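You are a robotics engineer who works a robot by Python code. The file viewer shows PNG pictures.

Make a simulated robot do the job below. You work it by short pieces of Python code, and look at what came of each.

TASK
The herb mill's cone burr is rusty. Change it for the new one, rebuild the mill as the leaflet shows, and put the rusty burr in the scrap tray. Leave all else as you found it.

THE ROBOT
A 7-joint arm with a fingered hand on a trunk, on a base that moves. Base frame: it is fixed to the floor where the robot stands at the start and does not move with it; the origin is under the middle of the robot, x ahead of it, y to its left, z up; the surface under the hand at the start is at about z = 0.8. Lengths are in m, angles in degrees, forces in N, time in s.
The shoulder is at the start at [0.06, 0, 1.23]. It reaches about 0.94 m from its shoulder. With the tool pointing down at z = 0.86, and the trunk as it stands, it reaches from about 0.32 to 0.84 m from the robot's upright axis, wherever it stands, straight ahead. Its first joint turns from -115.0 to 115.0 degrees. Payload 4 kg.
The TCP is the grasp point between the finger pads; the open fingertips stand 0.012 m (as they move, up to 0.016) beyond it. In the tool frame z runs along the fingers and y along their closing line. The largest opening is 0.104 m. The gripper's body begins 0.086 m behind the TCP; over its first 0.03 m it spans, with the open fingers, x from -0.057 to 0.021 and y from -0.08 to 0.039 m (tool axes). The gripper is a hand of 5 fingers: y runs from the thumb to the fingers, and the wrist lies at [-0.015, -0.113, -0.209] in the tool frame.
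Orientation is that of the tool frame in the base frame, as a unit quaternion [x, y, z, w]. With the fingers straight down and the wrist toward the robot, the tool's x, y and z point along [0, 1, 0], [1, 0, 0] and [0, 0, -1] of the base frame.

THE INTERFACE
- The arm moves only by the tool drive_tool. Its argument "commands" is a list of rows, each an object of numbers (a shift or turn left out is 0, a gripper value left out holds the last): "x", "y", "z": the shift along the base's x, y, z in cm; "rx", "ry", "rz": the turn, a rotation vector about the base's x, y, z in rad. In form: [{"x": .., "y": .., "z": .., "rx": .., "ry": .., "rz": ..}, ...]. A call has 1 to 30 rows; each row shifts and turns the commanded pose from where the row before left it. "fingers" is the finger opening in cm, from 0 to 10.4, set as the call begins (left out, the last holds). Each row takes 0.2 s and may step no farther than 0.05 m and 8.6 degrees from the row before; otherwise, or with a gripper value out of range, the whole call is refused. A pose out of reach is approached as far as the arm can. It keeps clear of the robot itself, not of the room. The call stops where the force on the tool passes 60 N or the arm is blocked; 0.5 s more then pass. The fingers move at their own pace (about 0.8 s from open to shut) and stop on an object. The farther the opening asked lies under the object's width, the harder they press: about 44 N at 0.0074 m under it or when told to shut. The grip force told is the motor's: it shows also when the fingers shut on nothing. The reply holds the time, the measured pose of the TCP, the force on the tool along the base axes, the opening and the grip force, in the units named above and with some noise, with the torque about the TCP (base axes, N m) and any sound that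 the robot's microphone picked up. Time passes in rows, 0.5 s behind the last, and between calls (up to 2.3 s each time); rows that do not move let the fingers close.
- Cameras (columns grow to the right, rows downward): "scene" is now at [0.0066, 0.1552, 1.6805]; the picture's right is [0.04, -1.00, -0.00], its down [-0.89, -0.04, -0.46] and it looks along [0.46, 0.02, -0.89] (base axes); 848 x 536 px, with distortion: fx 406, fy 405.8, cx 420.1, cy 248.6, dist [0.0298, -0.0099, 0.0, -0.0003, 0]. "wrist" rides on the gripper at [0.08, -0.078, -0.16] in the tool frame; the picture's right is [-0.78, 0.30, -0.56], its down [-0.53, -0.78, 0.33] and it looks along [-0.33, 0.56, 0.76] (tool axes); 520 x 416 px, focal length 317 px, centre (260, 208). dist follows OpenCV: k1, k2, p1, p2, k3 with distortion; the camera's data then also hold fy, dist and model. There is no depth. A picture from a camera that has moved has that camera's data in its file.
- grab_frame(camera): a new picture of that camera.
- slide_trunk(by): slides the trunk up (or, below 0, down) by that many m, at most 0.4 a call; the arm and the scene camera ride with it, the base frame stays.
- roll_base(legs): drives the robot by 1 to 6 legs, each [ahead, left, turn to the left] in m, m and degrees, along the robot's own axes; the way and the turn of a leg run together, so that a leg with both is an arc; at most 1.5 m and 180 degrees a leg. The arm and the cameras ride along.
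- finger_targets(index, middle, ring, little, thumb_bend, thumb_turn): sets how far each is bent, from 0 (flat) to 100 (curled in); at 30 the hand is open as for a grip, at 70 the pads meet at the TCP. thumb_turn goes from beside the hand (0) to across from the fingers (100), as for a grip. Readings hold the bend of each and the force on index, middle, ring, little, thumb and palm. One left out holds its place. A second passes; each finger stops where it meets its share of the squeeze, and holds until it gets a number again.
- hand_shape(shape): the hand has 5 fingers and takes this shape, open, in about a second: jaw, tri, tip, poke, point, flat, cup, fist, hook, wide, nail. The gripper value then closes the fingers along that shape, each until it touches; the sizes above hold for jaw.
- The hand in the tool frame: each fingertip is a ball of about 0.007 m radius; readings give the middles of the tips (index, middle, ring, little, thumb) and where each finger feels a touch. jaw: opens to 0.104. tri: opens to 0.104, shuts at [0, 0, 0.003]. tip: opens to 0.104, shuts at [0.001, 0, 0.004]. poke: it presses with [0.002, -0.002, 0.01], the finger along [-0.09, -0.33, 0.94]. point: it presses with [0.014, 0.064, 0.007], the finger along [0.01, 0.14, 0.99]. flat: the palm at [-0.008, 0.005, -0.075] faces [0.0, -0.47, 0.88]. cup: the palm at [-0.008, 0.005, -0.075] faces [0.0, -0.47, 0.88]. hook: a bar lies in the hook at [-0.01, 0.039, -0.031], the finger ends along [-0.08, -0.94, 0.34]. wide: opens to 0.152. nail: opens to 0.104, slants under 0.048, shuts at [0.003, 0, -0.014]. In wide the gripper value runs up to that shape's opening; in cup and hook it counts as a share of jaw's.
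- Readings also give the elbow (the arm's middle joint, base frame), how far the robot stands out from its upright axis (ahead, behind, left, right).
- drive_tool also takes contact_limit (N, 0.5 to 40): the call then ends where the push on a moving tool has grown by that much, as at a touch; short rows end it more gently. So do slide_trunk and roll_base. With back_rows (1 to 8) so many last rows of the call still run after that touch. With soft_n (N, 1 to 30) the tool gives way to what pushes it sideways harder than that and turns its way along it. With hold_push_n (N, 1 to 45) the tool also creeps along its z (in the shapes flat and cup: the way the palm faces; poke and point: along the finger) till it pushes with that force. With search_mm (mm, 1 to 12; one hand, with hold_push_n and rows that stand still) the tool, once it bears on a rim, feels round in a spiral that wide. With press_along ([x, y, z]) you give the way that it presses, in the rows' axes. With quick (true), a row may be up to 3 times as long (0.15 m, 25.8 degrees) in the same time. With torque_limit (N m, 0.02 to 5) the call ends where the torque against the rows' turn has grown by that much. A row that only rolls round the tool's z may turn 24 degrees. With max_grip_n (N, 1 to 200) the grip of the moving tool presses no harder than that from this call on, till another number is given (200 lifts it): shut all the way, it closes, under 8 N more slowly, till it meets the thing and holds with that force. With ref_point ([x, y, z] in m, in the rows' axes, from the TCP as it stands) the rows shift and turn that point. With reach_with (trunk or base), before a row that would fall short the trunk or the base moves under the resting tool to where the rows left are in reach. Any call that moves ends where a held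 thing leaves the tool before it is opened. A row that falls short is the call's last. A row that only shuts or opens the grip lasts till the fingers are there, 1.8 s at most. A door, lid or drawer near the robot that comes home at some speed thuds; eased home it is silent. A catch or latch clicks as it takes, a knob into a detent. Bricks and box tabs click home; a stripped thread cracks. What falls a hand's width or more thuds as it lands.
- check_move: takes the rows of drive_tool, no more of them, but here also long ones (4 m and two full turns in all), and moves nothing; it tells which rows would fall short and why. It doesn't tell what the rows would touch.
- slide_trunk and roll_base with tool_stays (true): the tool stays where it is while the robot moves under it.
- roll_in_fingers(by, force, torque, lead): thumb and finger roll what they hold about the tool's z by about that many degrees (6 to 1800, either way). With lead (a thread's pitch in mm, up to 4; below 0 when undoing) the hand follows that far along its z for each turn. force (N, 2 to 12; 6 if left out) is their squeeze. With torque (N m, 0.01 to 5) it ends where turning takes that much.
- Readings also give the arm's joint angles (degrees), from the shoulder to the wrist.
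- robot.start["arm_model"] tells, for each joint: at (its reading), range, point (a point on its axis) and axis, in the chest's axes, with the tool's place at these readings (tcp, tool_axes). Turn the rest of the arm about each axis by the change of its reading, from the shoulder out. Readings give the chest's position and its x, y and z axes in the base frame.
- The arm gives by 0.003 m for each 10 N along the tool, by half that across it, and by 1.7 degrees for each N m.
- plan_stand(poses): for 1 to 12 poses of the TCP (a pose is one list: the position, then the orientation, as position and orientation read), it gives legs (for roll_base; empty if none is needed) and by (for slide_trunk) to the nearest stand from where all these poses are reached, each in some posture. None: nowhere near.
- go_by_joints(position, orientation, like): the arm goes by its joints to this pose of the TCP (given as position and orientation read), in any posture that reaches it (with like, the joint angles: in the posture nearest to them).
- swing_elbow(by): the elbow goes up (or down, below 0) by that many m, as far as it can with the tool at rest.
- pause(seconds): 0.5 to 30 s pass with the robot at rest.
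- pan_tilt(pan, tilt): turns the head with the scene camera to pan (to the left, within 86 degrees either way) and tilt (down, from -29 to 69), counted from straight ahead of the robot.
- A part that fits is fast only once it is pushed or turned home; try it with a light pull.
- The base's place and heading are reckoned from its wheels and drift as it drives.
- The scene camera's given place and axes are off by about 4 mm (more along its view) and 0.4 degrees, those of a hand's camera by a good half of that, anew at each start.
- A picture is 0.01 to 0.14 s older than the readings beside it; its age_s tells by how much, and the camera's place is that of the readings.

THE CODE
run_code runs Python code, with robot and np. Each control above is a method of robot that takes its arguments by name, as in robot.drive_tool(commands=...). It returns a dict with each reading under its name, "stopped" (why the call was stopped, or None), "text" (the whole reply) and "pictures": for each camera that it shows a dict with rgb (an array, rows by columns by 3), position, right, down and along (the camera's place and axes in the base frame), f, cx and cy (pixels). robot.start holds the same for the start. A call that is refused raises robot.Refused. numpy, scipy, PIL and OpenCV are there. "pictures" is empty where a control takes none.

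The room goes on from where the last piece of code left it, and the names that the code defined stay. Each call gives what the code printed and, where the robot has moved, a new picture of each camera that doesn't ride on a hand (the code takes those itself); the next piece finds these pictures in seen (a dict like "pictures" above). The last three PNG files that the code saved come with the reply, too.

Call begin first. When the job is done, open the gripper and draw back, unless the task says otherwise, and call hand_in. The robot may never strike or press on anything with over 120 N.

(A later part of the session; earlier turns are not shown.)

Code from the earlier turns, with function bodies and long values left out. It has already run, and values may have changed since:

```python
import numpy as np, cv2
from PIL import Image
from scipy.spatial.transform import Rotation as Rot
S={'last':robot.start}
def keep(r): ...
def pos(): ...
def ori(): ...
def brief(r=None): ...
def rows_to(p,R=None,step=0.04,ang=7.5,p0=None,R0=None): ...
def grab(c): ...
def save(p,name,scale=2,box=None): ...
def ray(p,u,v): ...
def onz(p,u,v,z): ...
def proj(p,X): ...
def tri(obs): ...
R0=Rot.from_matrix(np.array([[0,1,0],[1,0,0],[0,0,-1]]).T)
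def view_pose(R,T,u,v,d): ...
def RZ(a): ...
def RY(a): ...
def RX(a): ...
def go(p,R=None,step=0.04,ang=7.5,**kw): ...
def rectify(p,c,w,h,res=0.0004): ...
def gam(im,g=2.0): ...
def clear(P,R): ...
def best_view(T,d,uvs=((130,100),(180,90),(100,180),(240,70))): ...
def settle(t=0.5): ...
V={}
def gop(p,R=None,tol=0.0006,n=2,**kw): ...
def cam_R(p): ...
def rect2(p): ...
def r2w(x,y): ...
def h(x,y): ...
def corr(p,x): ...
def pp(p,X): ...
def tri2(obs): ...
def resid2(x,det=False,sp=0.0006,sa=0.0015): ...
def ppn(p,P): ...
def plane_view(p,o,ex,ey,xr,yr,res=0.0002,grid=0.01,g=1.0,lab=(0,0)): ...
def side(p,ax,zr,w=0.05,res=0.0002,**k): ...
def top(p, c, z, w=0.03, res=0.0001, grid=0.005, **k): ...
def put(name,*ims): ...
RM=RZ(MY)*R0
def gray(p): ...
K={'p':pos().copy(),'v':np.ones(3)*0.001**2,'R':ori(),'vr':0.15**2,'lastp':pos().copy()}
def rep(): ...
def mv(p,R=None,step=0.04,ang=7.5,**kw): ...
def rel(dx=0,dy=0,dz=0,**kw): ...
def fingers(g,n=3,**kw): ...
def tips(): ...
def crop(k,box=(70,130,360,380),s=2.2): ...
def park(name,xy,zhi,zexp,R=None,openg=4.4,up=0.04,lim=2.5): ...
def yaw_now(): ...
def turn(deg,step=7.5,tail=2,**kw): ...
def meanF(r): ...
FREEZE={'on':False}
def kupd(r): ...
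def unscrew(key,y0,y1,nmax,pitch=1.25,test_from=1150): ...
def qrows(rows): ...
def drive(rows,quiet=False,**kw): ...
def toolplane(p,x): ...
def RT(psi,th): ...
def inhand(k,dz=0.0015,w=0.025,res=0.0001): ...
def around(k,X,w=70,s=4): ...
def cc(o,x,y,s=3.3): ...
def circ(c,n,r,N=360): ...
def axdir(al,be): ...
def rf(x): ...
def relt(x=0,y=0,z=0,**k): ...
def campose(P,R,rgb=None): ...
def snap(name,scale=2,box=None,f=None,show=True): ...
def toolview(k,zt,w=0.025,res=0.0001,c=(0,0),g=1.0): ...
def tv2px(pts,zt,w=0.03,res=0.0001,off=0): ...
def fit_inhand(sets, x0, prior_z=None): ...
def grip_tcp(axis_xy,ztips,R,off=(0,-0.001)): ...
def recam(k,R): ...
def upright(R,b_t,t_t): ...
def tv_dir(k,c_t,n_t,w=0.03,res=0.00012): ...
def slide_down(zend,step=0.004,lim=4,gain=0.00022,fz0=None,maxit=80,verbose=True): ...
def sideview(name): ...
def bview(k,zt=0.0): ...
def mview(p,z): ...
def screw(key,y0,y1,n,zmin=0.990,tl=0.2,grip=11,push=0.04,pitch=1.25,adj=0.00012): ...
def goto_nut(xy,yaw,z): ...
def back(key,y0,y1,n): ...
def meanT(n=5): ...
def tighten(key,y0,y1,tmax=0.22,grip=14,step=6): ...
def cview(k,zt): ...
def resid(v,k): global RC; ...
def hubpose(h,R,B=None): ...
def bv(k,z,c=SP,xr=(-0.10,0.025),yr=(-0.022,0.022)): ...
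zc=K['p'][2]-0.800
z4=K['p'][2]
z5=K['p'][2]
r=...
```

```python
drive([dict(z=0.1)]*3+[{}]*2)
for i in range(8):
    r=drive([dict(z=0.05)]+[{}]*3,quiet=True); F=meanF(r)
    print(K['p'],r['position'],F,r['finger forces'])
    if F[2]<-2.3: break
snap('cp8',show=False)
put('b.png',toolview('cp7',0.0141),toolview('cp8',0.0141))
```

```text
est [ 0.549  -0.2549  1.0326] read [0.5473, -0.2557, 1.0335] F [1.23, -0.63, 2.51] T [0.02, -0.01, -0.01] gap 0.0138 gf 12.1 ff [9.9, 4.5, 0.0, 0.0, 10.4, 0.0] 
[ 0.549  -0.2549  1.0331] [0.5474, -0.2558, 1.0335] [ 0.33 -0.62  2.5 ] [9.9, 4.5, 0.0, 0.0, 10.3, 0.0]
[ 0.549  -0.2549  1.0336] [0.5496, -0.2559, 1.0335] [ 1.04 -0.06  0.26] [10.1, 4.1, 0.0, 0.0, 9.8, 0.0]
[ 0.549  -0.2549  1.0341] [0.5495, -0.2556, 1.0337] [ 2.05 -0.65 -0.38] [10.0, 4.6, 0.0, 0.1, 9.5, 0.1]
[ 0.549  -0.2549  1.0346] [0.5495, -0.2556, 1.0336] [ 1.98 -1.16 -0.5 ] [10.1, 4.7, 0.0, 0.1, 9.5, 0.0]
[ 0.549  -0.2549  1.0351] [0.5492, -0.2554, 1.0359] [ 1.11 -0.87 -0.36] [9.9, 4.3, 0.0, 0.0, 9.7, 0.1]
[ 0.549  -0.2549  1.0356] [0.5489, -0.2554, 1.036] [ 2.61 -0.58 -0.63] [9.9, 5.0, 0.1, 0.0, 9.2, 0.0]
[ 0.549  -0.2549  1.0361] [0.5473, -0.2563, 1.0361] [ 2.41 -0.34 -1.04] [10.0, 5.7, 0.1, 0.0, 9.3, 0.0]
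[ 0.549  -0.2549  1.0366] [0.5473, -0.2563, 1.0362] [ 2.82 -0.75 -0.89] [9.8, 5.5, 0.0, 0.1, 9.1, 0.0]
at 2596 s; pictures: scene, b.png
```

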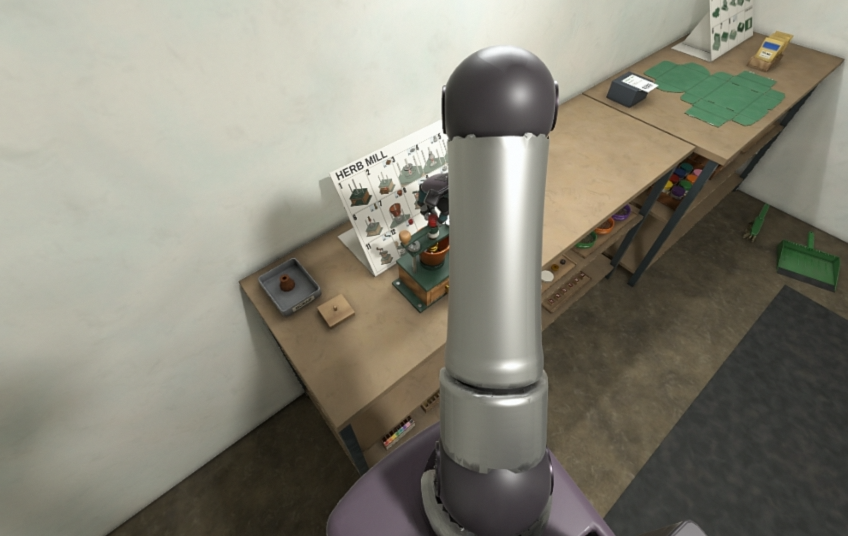

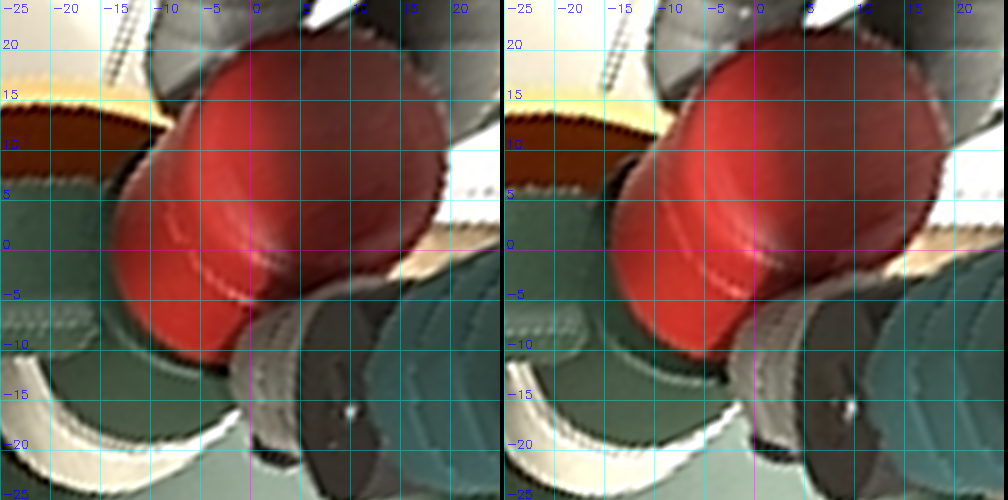

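```python
drive([dict(x=0.03,y=-0.02)]+[dict(z=-0.1)]*4+[{}]*2)
for i in range(14):
    r=drive([dict(z=-0.06)]+[{}]*2,quiet=True); F=meanF(r)
    ex_lines=[l for l in r['text'].split('\n') if l.split(':')[0] not in ('clock','position','orientation','force','mean force','torque','finger_gap','grasp_force','shape','bend','finger forces','fingertips','touch','joint angles','elbow','trunk travel left (down, up)','robot x, y, heading','stands out','chest position','chest axes','head pan, tilt',"joints allow a turn about the tool's z of")]
    print(K['p'],r['position'],F,r['finger forces'],ex_lines)
    if F[2]>14 or any('click' in l for l in ex_lines): break
snap('cp9',show=False)
put('b.png',toolview('cp7',0.0141),toolview('cp9',0.0141))
```

```text
est [ 0.5493 -0.2551  1.0326] read [0.5475, -0.2567, 1.0339] F [1.73, -0.84, 0.93] T [-0.01, -0.04, -0.04] gap 0.0139 gf 12.2 ff [9.0, 4.9, 0.0, 0.0, 9.4, 0.0] 
[ 0.5493 -0.2551  1.032 ] [0.5477, -0.2567, 1.0337] [ 0.28 -0.75  2.24] [8.8, 4.6, 0.0, 0.0, 9.6, 0.0] []
[ 0.5493 -0.2551  1.0314] [0.5476, -0.2563, 1.0335] [ 0.68 -0.64  2.84] [8.8, 4.9, 0.0, 0.0, 9.0, 0.0] []
[ 0.5493 -0.2551  1.0308] [0.5477, -0.2565, 1.0334] [0.57 0.03 4.03] [8.8, 4.2, 0.1, 0.0, 9.1, 0.0] []
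[ 0.5493 -0.2551  1.0302] [0.5477, -0.2565, 1.0334] [ 0.67 -0.25  3.82] [8.9, 4.2, 0.0, 0.0, 9.1, 0.1] []
[ 0.5493 -0.2551  1.0296] [0.5482, -0.2552, 1.0328] [0.25 0.57 6.26] [9.1, 3.9, 0.1, 0.0, 9.6, 0.0] []
[ 0.5493 -0.2551  1.029 ] [0.5483, -0.2554, 1.0327] [0.25 0.59 7.12] [9.3, 3.7, 0.0, 0.1, 9.8, 0.0] []
[ 0.5493 -0.2551  1.0284] [0.5485, -0.2556, 1.0324] [-0.06  0.1   8.33] [9.4, 3.7, 0.1, 0.0, 10.0, 0.1] []
[ 0.5493 -0.2551  1.0278] [0.5484, -0.2551, 1.0323] [ 0.35 -0.81  8.62] [9.4, 4.3, 0.0, 0.0, 10.1, 0.0] []
SOUND ['heard: snap']
[ 0.5493 -0.2551  1.0272] [0.5485, -0.2555, 1.0331] [ 0.54 -0.12 10.29] [9.9, 3.6, 0.0, 0.0, 9.9, 0.1] ['heard: snap']
[ 0.5493 -0.2551  1.0266] [0.5485, -0.2555, 1.0329] [ 0.54  0.17 10.74] [10.1, 3.7, 0.1, 0.0, 9.9, 0.0] []
[ 0.5493 -0.2551  1.026 ] [0.5485, -0.2555, 1.0329] [ 1.   -0.14 11.77] [10.1, 3.7, 0.0, 0.0, 9.9, 0.0] []
[ 0.5493 -0.2551  1.0254] [0.5489, -0.2552, 1.0308] [-0.57  0.4  13.3 ] [10.4, 3.1, 0.1, 0.0, 10.8, 0.0] []
[ 0.5493 -0.2551  1.0248] [0.5489, -0.2552, 1.0306] [-0.19  0.27 13.89] [10.5, 3.5, 0.0, 0.0, 10.7, 0.0] []
[ 0.5493 -0.2551  1.0242] [0.549, -0.2552, 1.0304] [-0.52  0.25 13.76] [10.4, 3.0, 0.0, 0.0, 11.0, 0.1] []
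at 2608 s; pictures: scene, b.png
```

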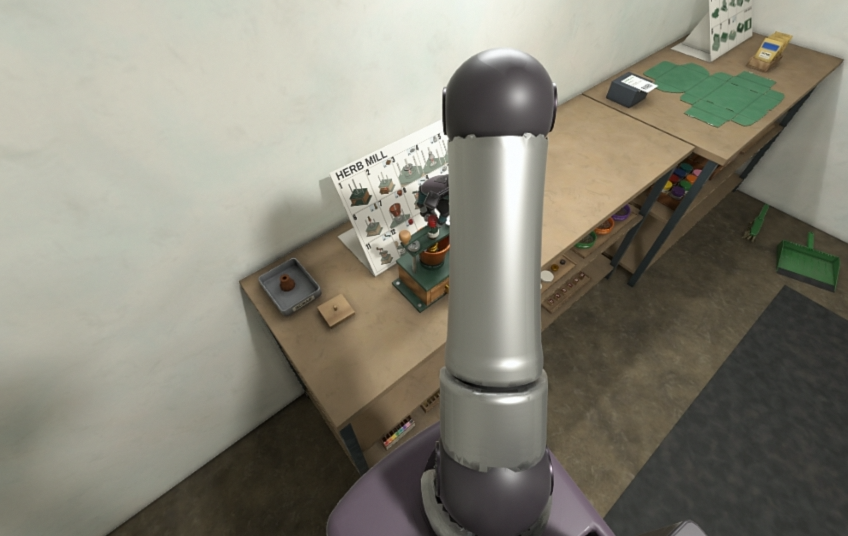

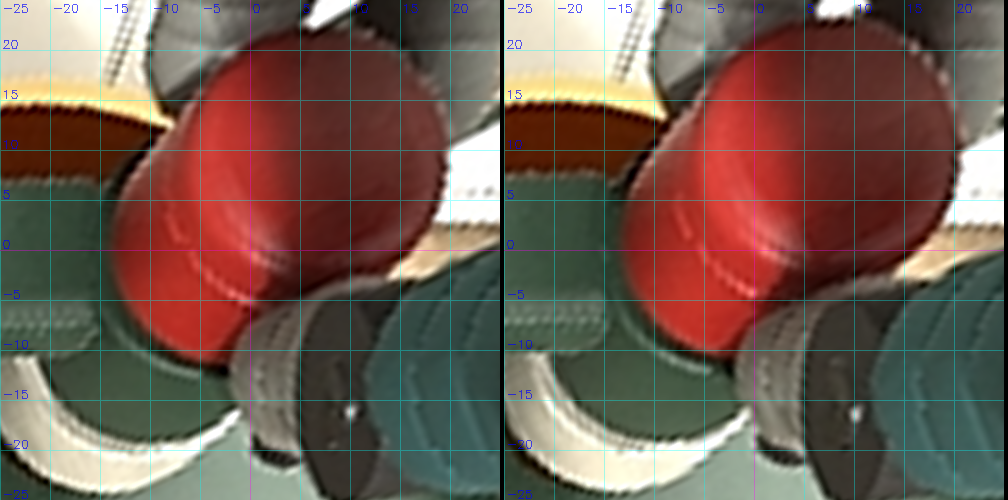

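```python
drive([dict(z=0.1)]*5+[{}]*2)
for i in range(16):
    r=drive([dict(z=0.04)]+[{}]*3,quiet=True); F=meanF(r)
    print(K['p'],r['position'],F,r['finger forces'])
    if F[2]<-2.2: break
snap('cp10',show=False)
drive([dict(z=-0.1)]+[{}]*2)
put('b.png',toolview('cp9',0.0141),toolview('cp10',0.0141))
```

```text
est [ 0.5493 -0.2551  1.0292] read [0.5477, -0.2559, 1.0327] F [0.75, 0.44, 7.09] T [0.02, -0.02, 0.03] gap 0.0139 gf 11.9 ff [10.8, 4.4, 0.1, 0.0, 9.7, 0.0] 
[ 0.5493 -0.2551  1.0296] [0.5476, -0.2559, 1.0326] [ 1.62 -0.12  6.43] [10.9, 4.1, 0.0, 0.0, 9.6, 0.1]
[ 0.5493 -0.2551  1.03  ] [0.5474, -0.2559, 1.0328] [ 1.79 -0.35  4.55] [11.0, 4.2, 0.0, 0.1, 9.1, 0.0]
[ 0.5493 -0.2551  1.0304] [0.5475, -0.2558, 1.0329] [ 1.57 -1.46  3.51] [10.6, 4.5, 0.0, 0.1, 9.4, 0.1]
[ 0.5493 -0.2551  1.0308] [0.5475, -0.2558, 1.0329] [ 1.42 -1.63  3.86] [10.6, 4.5, 0.1, 0.1, 9.3, 0.0]
[ 0.5493 -0.2551  1.0312] [0.5472, -0.2559, 1.0331] [ 2.89 -0.86  2.23] [10.8, 4.2, 0.0, 0.1, 9.0, 0.0]
[ 0.5493 -0.2551  1.0316] [0.5472, -0.2559, 1.0331] [ 2.93 -0.73  1.94] [10.9, 4.3, 0.1, 0.0, 8.9, 0.1]
[ 0.5493 -0.2551  1.032 ] [0.5472, -0.2559, 1.0331] [ 2.93 -0.88  2.44] [10.9, 4.3, 0.0, 0.0, 8.9, 0.1]
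[ 0.5493 -0.2551  1.0324] [0.5493, -0.256, 1.033] [ 2.46 -1.05  0.39] [10.7, 4.6, 0.0, 0.1, 8.9, 0.1]
[ 0.5493 -0.2551  1.0328] [0.5493, -0.256, 1.0331] [ 3.13 -1.2   0.28] [10.3, 4.8, 0.1, 0.0, 9.2, 0.1]
[ 0.5493 -0.2551  1.0332] [0.5495, -0.2561, 1.0334] [ 1.57 -1.05 -2.51] [9.6, 4.0, 0.0, 0.0, 9.4, 0.0]
est [ 0.5493 -0.2551  1.0322] read [0.5495, -0.2561, 1.0333] F [1.18, -1.21, -2.3] T [0.0, -0.07, 0.0] gap 0.0138 gf 12.5 ff [9.5, 4.5, 0.0, 0.0, 9.3, 0.0]
at 2619 s; pictures: scene, b.png
```

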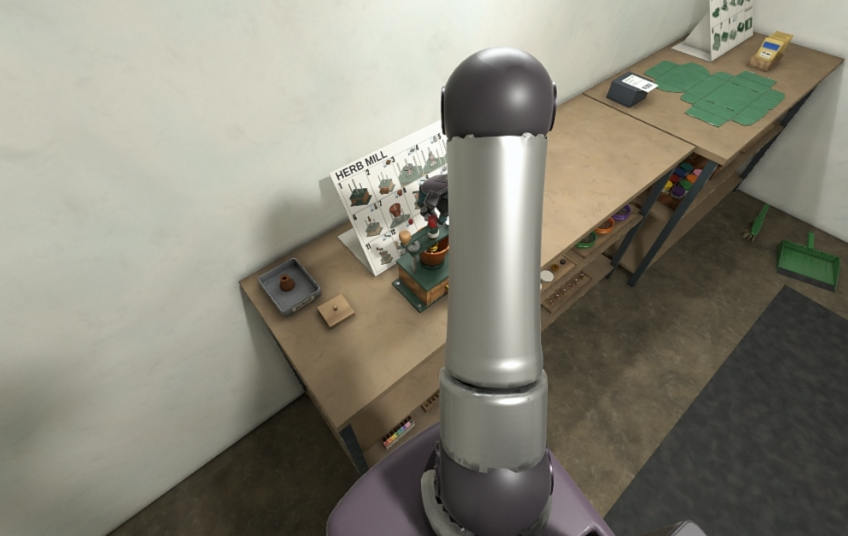

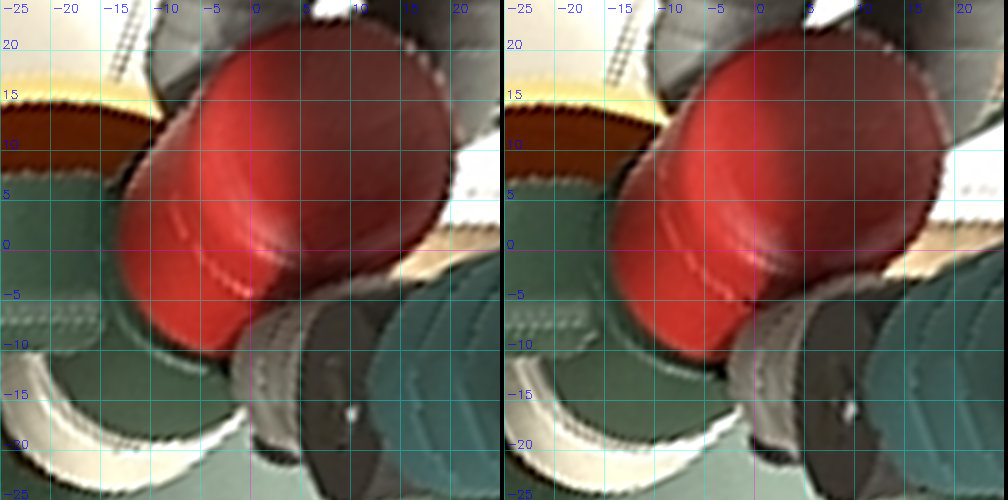

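```python
drive([dict(z=-0.08)]+[{}]*2,quiet=True)
fingers(5.0,n=4)
FREEZE['on']=False
snap('fin0',show=False)
mv([K['p'][0],K['p'][1],1.06],None,step=0.006,contact_limit=4,quiet=True)
mv([K['p'][0],K['p'][1],1.10],None,step=0.02)
for k in ('v1','v2','v3','v4','v5','w1','w2','w3'):
    Rk=V[k].get('R'); 
    print(k,V[k].get('est',V[k].get('tcp')), None if Rk is None else np.degrees(((Rk if isinstance(Rk,Rot) else Rot.from_quat(Rk))*R0.inv()).as_rotvec()).round(1))
put('a.png',crop('c1',(100,150,340,370),3.5),crop('fin0',(100,150,340,370),3.5))
put('b.png',*[cv2.resize(V[k]['rgb'],None,fx=0.9,fy=0.9) for k in ('v1','v2','v3','v4')])
put('c.png',*[cv2.resize(V[k]['rgb'],None,fx=0.9,fy=0.9) for k in ('v5','w1','w2','w3')])
```

```text
est [ 0.5493 -0.2551  1.0314] read [0.5479, -0.254, 1.032] F [0.46, -0.58, 0.41] T [0.02, -0.02, 0.04] gap 0.0499 gf 0.0 ff [0.0, 0.1, 0.0, 0.1, 0.0, 0.1] 
est [ 0.5483 -0.2555  1.1002] read [0.5483, -0.2563, 1.1007] F [0.5, 0.0, -0.1] T [-0.02, -0.02, 0.0] gap 0.0499 gf 0.2 ff [0.0, 0.1, 0.0, 0.0, 0.0, 0.0] 
v1 [ 0.5202 -0.2889  1.0996] [ 0.2 -0.3 -0.1]
v2 [ 0.4203 -0.3393  0.9806] [ -3.7 -14.5  29.7]
v3 [ 0.5395 -0.4189  1.0003] [-0.3 -0.1 69.7]
v4 [ 0.5601 -0.2601  1.1179] [ 0.2 -0.2 49.9]
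v5 [ 0.5192 -0.2497  1.1205] [ -0.3   0.  -39.6]
w1 None None
w2 None None
w3 None None
at 2625 s; pictures: scene, a.png, b.png, c.png
```

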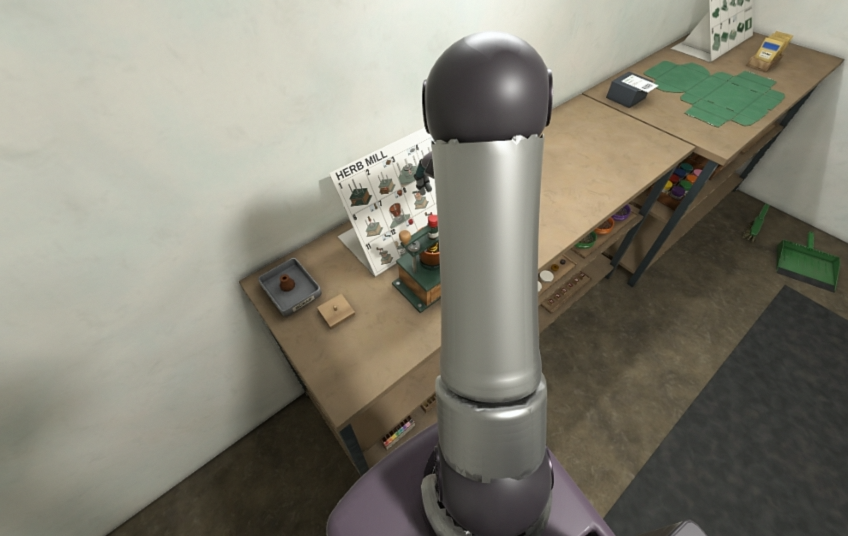

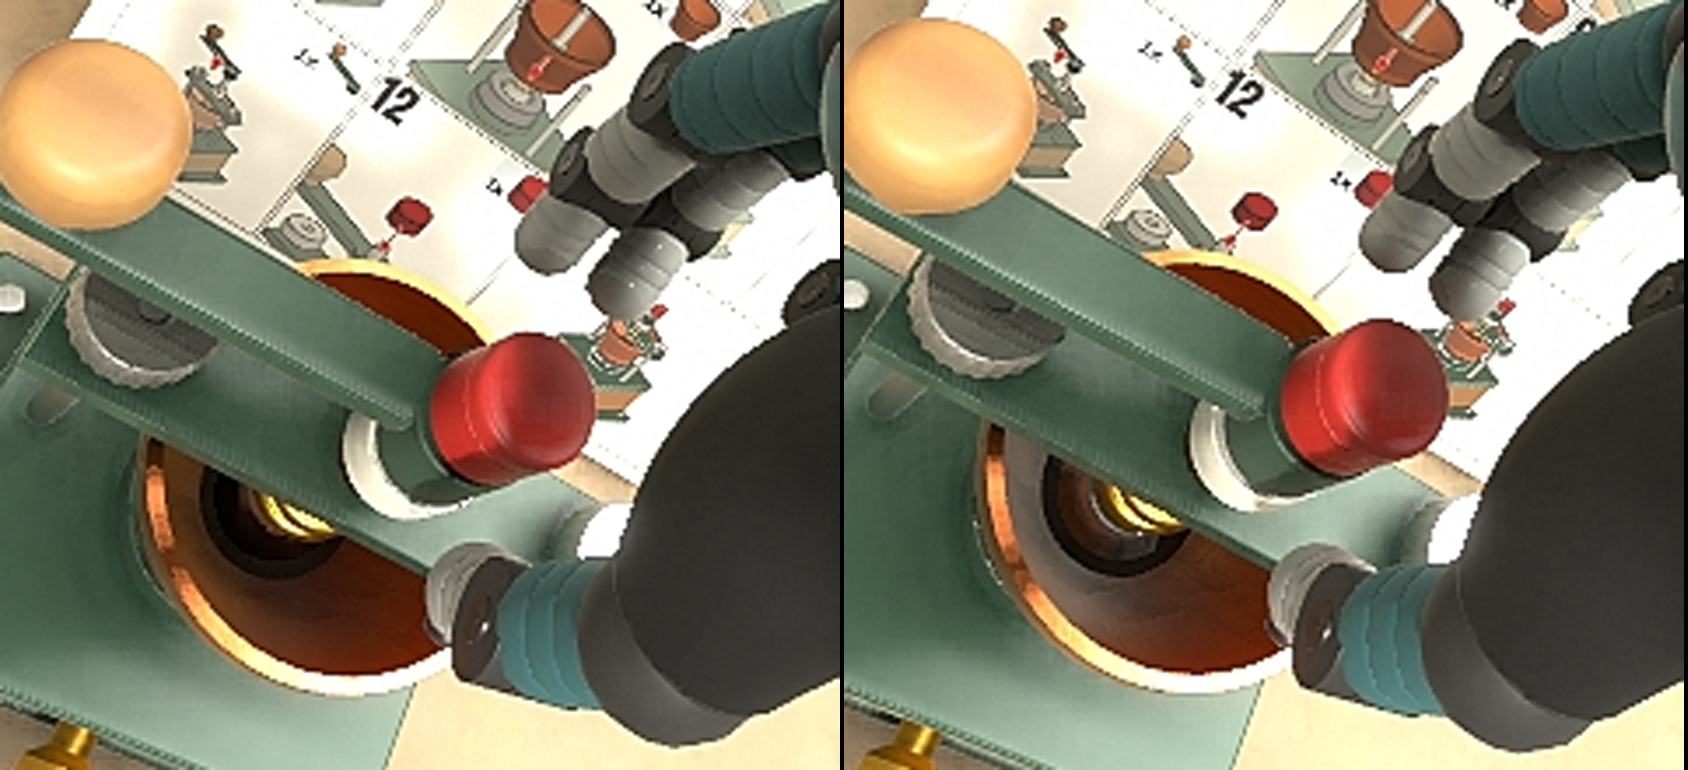

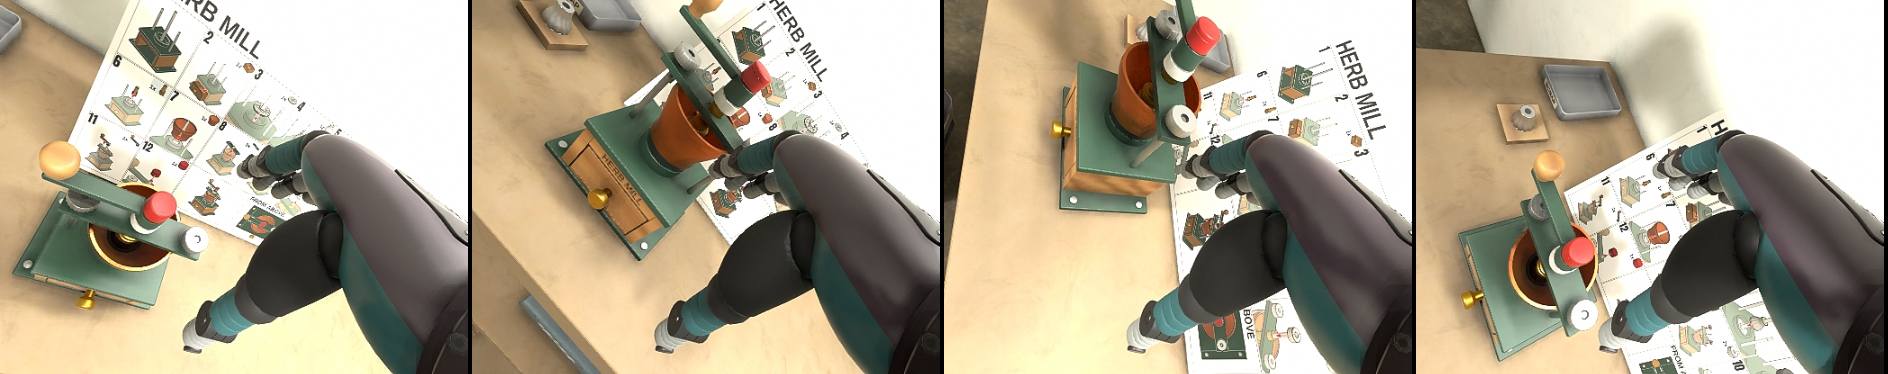

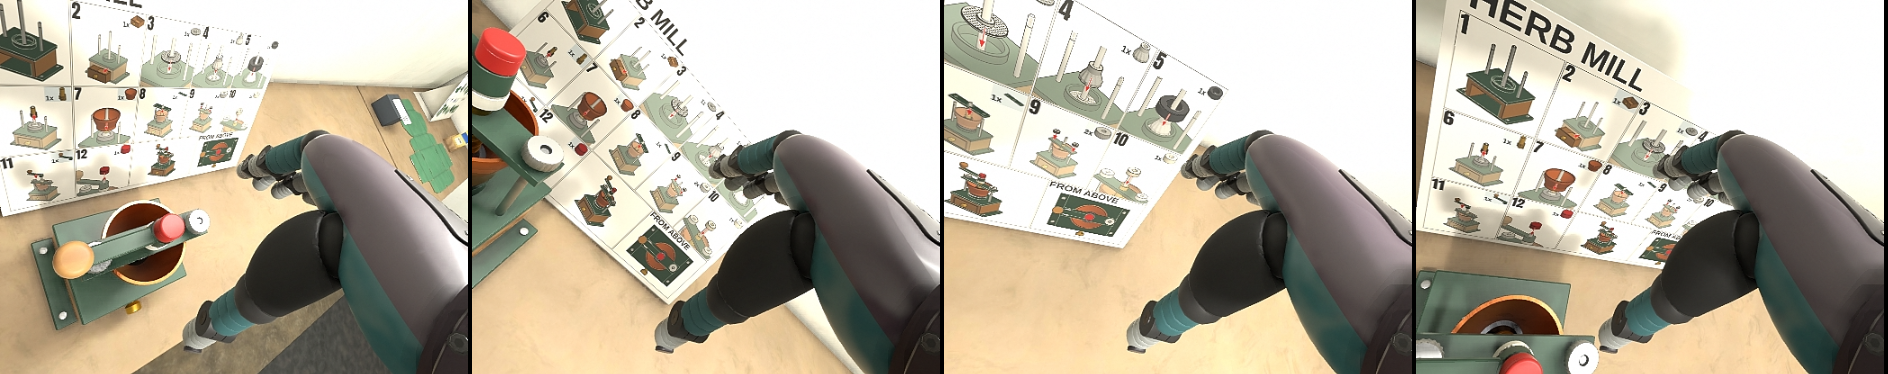

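```python
def getR(k):
    Rk=V[k]['R']; return Rk if isinstance(Rk,Rot) else Rot.from_quat(Rk)
def getP(k): return np.array(V[k].get('est',V[k].get('tcp')))
mv([K['p'][0],K['p'][1],1.118],None,quiet=True)
r=keep(robot.hand_shape(shape='jaw'))
fingers(10.4,n=3,max_grip_n=200,quiet=True)
mv(getP('v4'),getR('v4'),quiet=True)
snap('fin1',show=False)
mv([0.42,-0.339,1.11],RZ(30)*R0,quiet=True)
mv([0.42,-0.339,1.05],getR('v2'),quiet=True)
mv(getP('v2'),getR('v2'),step=0.02)
snap('fin2',show=False)
put('a.png',crop('v4',(0,40,300,416),2.6),crop('fin1',(0,40,300,416),2.6))
put('b.png',crop('v2',(30,0,360,300),2.8),crop('fin2',(30,0,360,300),2.8))
```

```text
est [ 0.4204 -0.339   0.9805] read [0.4208, -0.3377, 0.9798] F [-0.2, -0.1, -0.3] T [0.01, 0.0, 0.03] gap 0.0955 gf 0.1 ff [0.1, 0.0, 0.1, 0.1, 0.1, 0.1]
at 2636 s; pictures: scene, a.png, b.png
```

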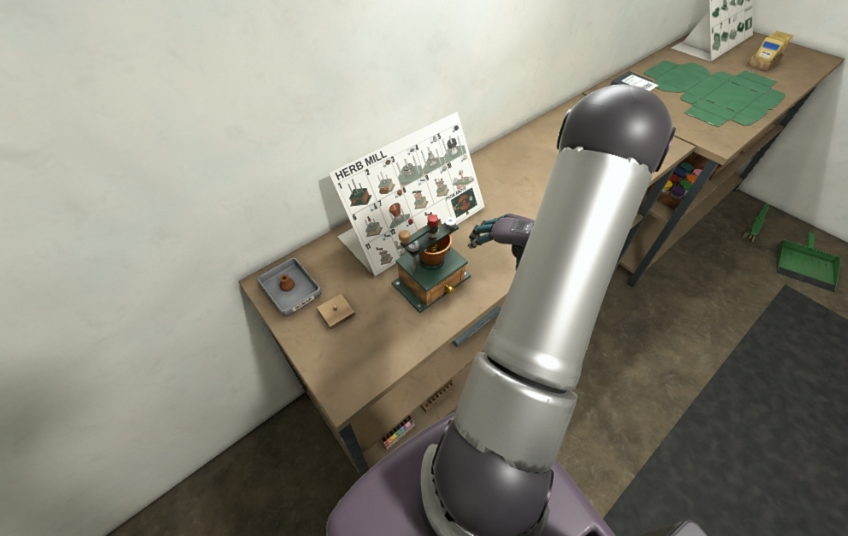

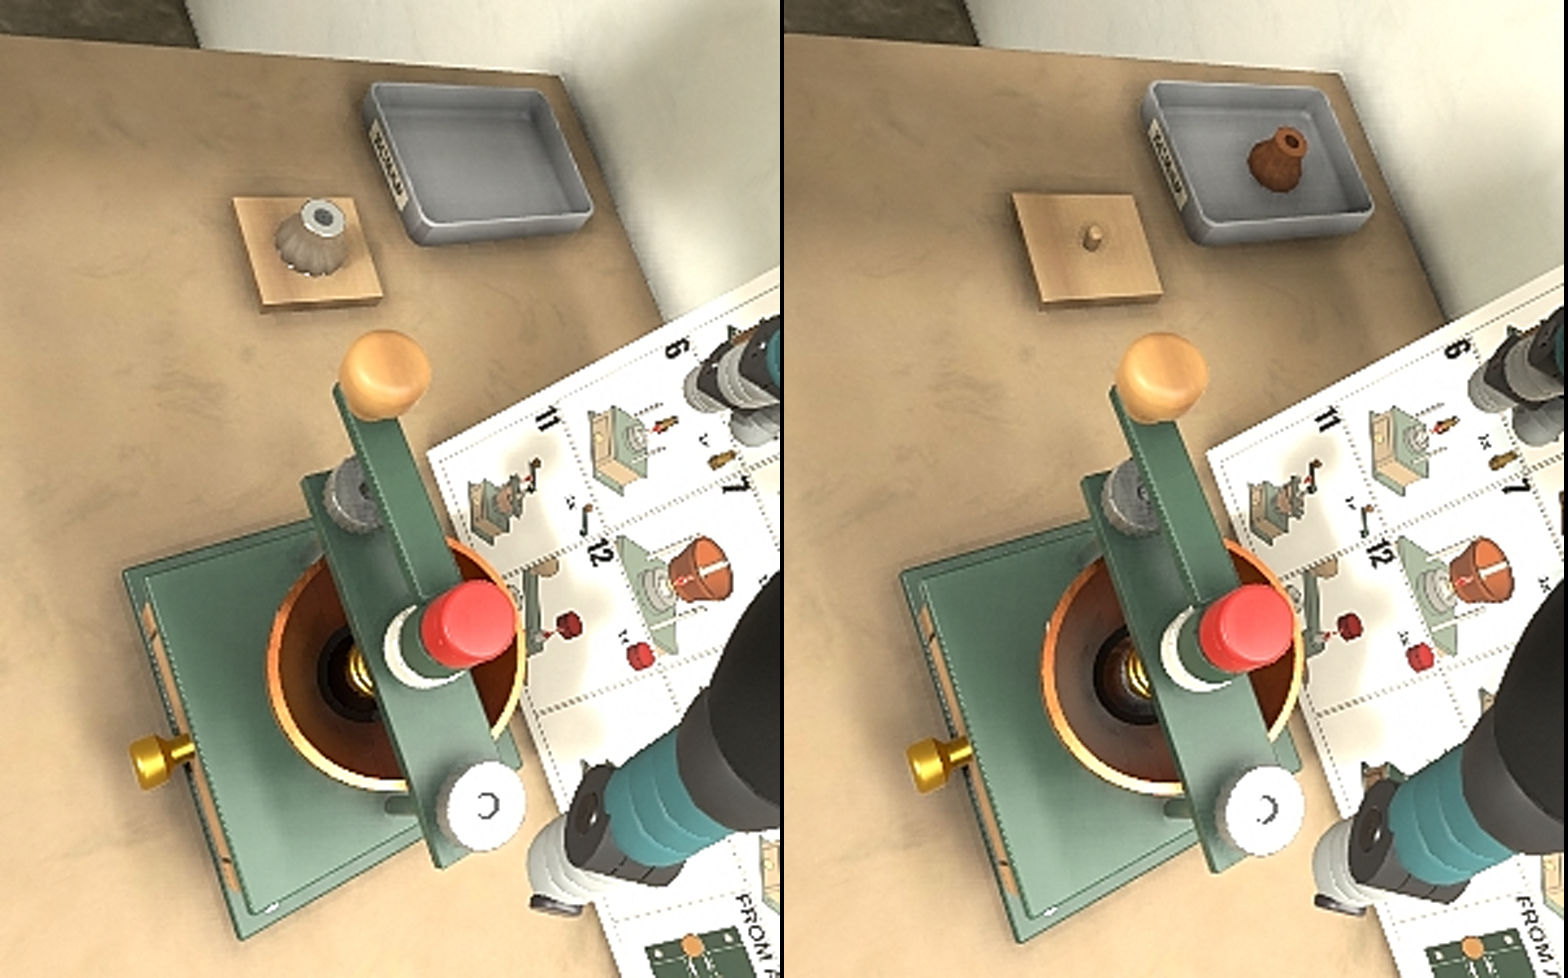

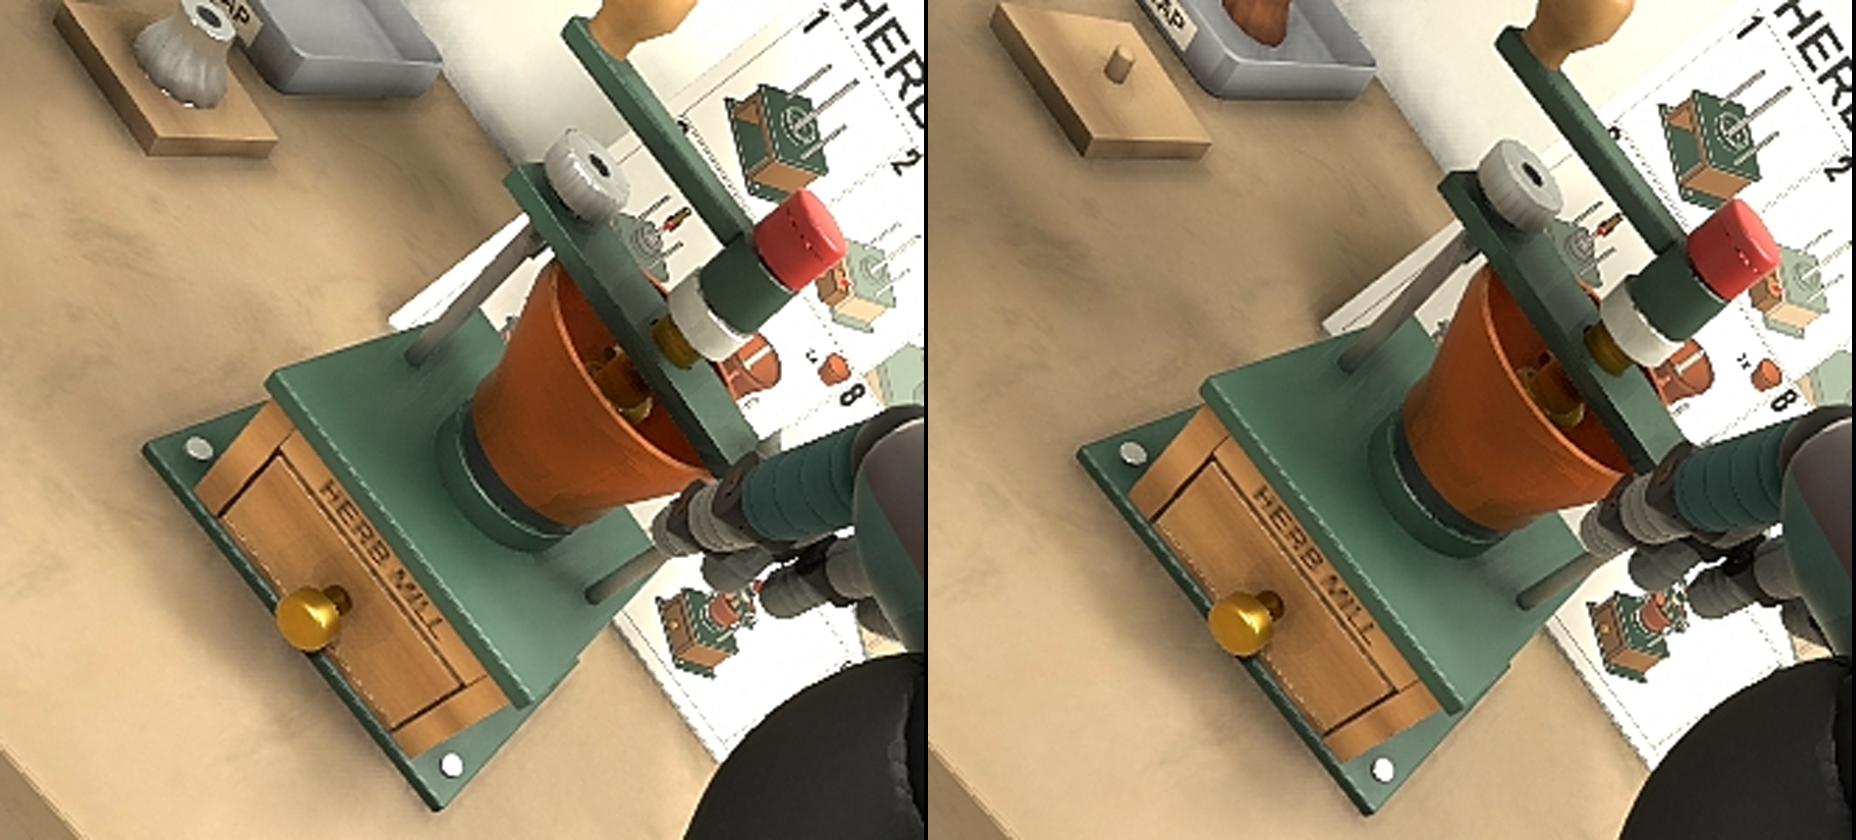

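```python
mv([0.41,-0.37,1.06],None,step=0.02,quiet=True)
mv([0.40,-0.44,1.10],R0,quiet=True)
r=robot.pause(seconds=2); print(r['text'])
p=robot.grab_frame(camera='scene')['pictures']['scene']
Image.fromarray(cv2.resize(p['rgb'][90:440,220:560],None,fx=3,fy=3,interpolation=cv2.INTER_CUBIC)).save('a.png')
```

```text
clock: 2642.8
position: [0.4003, -0.4401, 1.1006]
orientation: [0.709, 0.706, 0.002, 0.002]
force: [0.3, 0.1, 0.0]
mean force: [-0.14, 0.04, 0.06]
torque: [-0.03, -0.01, 0.0]
finger_gap: 0.0955
grasp_force: 0.1
shape: jaw
bend: [31.0, 30.0, 30.0, 31.0, 35.0, 97.0]
finger forces: [0.0, 0.1, 0.0, 0.0, 0.0, 0.1]
fingertips: [[0.0057, 0.0576, 0.0034], [-0.0115, 0.0589, 0.0042], [-0.0273, 0.0586, 0.0012], [-0.0426, 0.056, -0.018], [-0.0002, -0.0591, 0.0011]]
joint angles: [50.8, 39.3, -18.8, 86.2, -120.3, -54.4, 80.0]
elbow: [0.1987, -0.1715, 1.5021]
trunk travel left (down, up): [-0.81, 0.18]
robot x, y, heading: [0.0027, -0.0011, -0.2]
stands out: [0.475, 0.276, 0.276, 0.504]
chest position: [0.0012, -0.0001, 1.231]
chest axes: [[1.0, 0.0, -0.001], [0.0, 1.0, 0.0009], [0.001, -0.0009, 1.0]]
head pan, tilt: [-31.9, 49.9]
at 2643 s; pictures: scene, a.png
```

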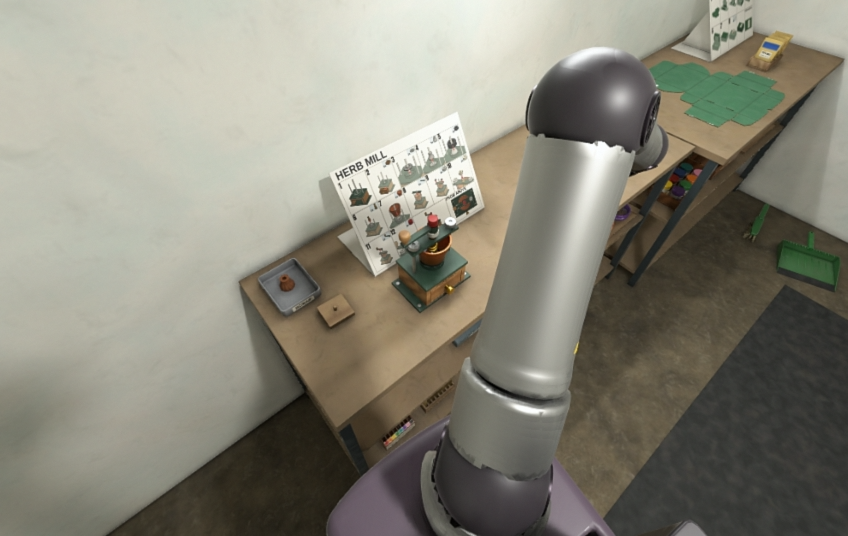

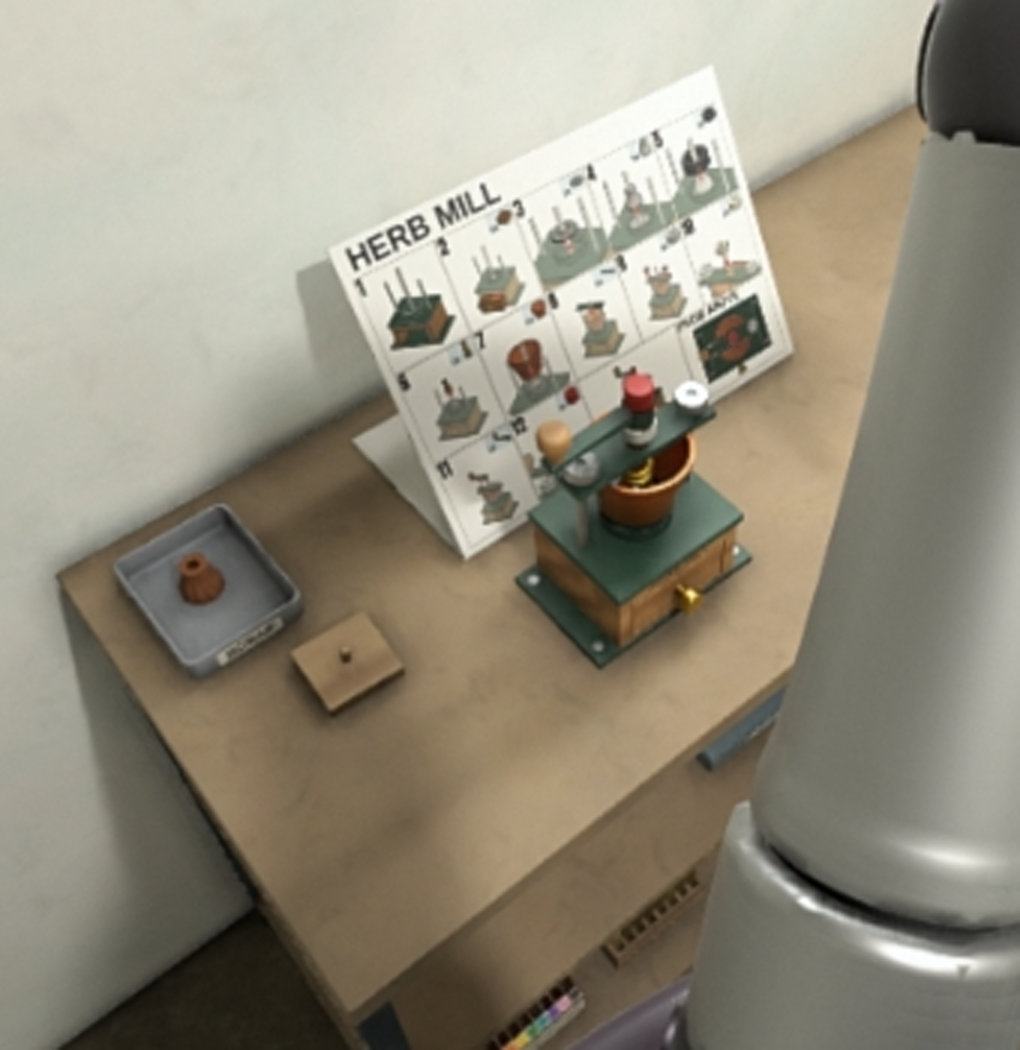

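Request:
hand_in()

```text
Handed in.
```

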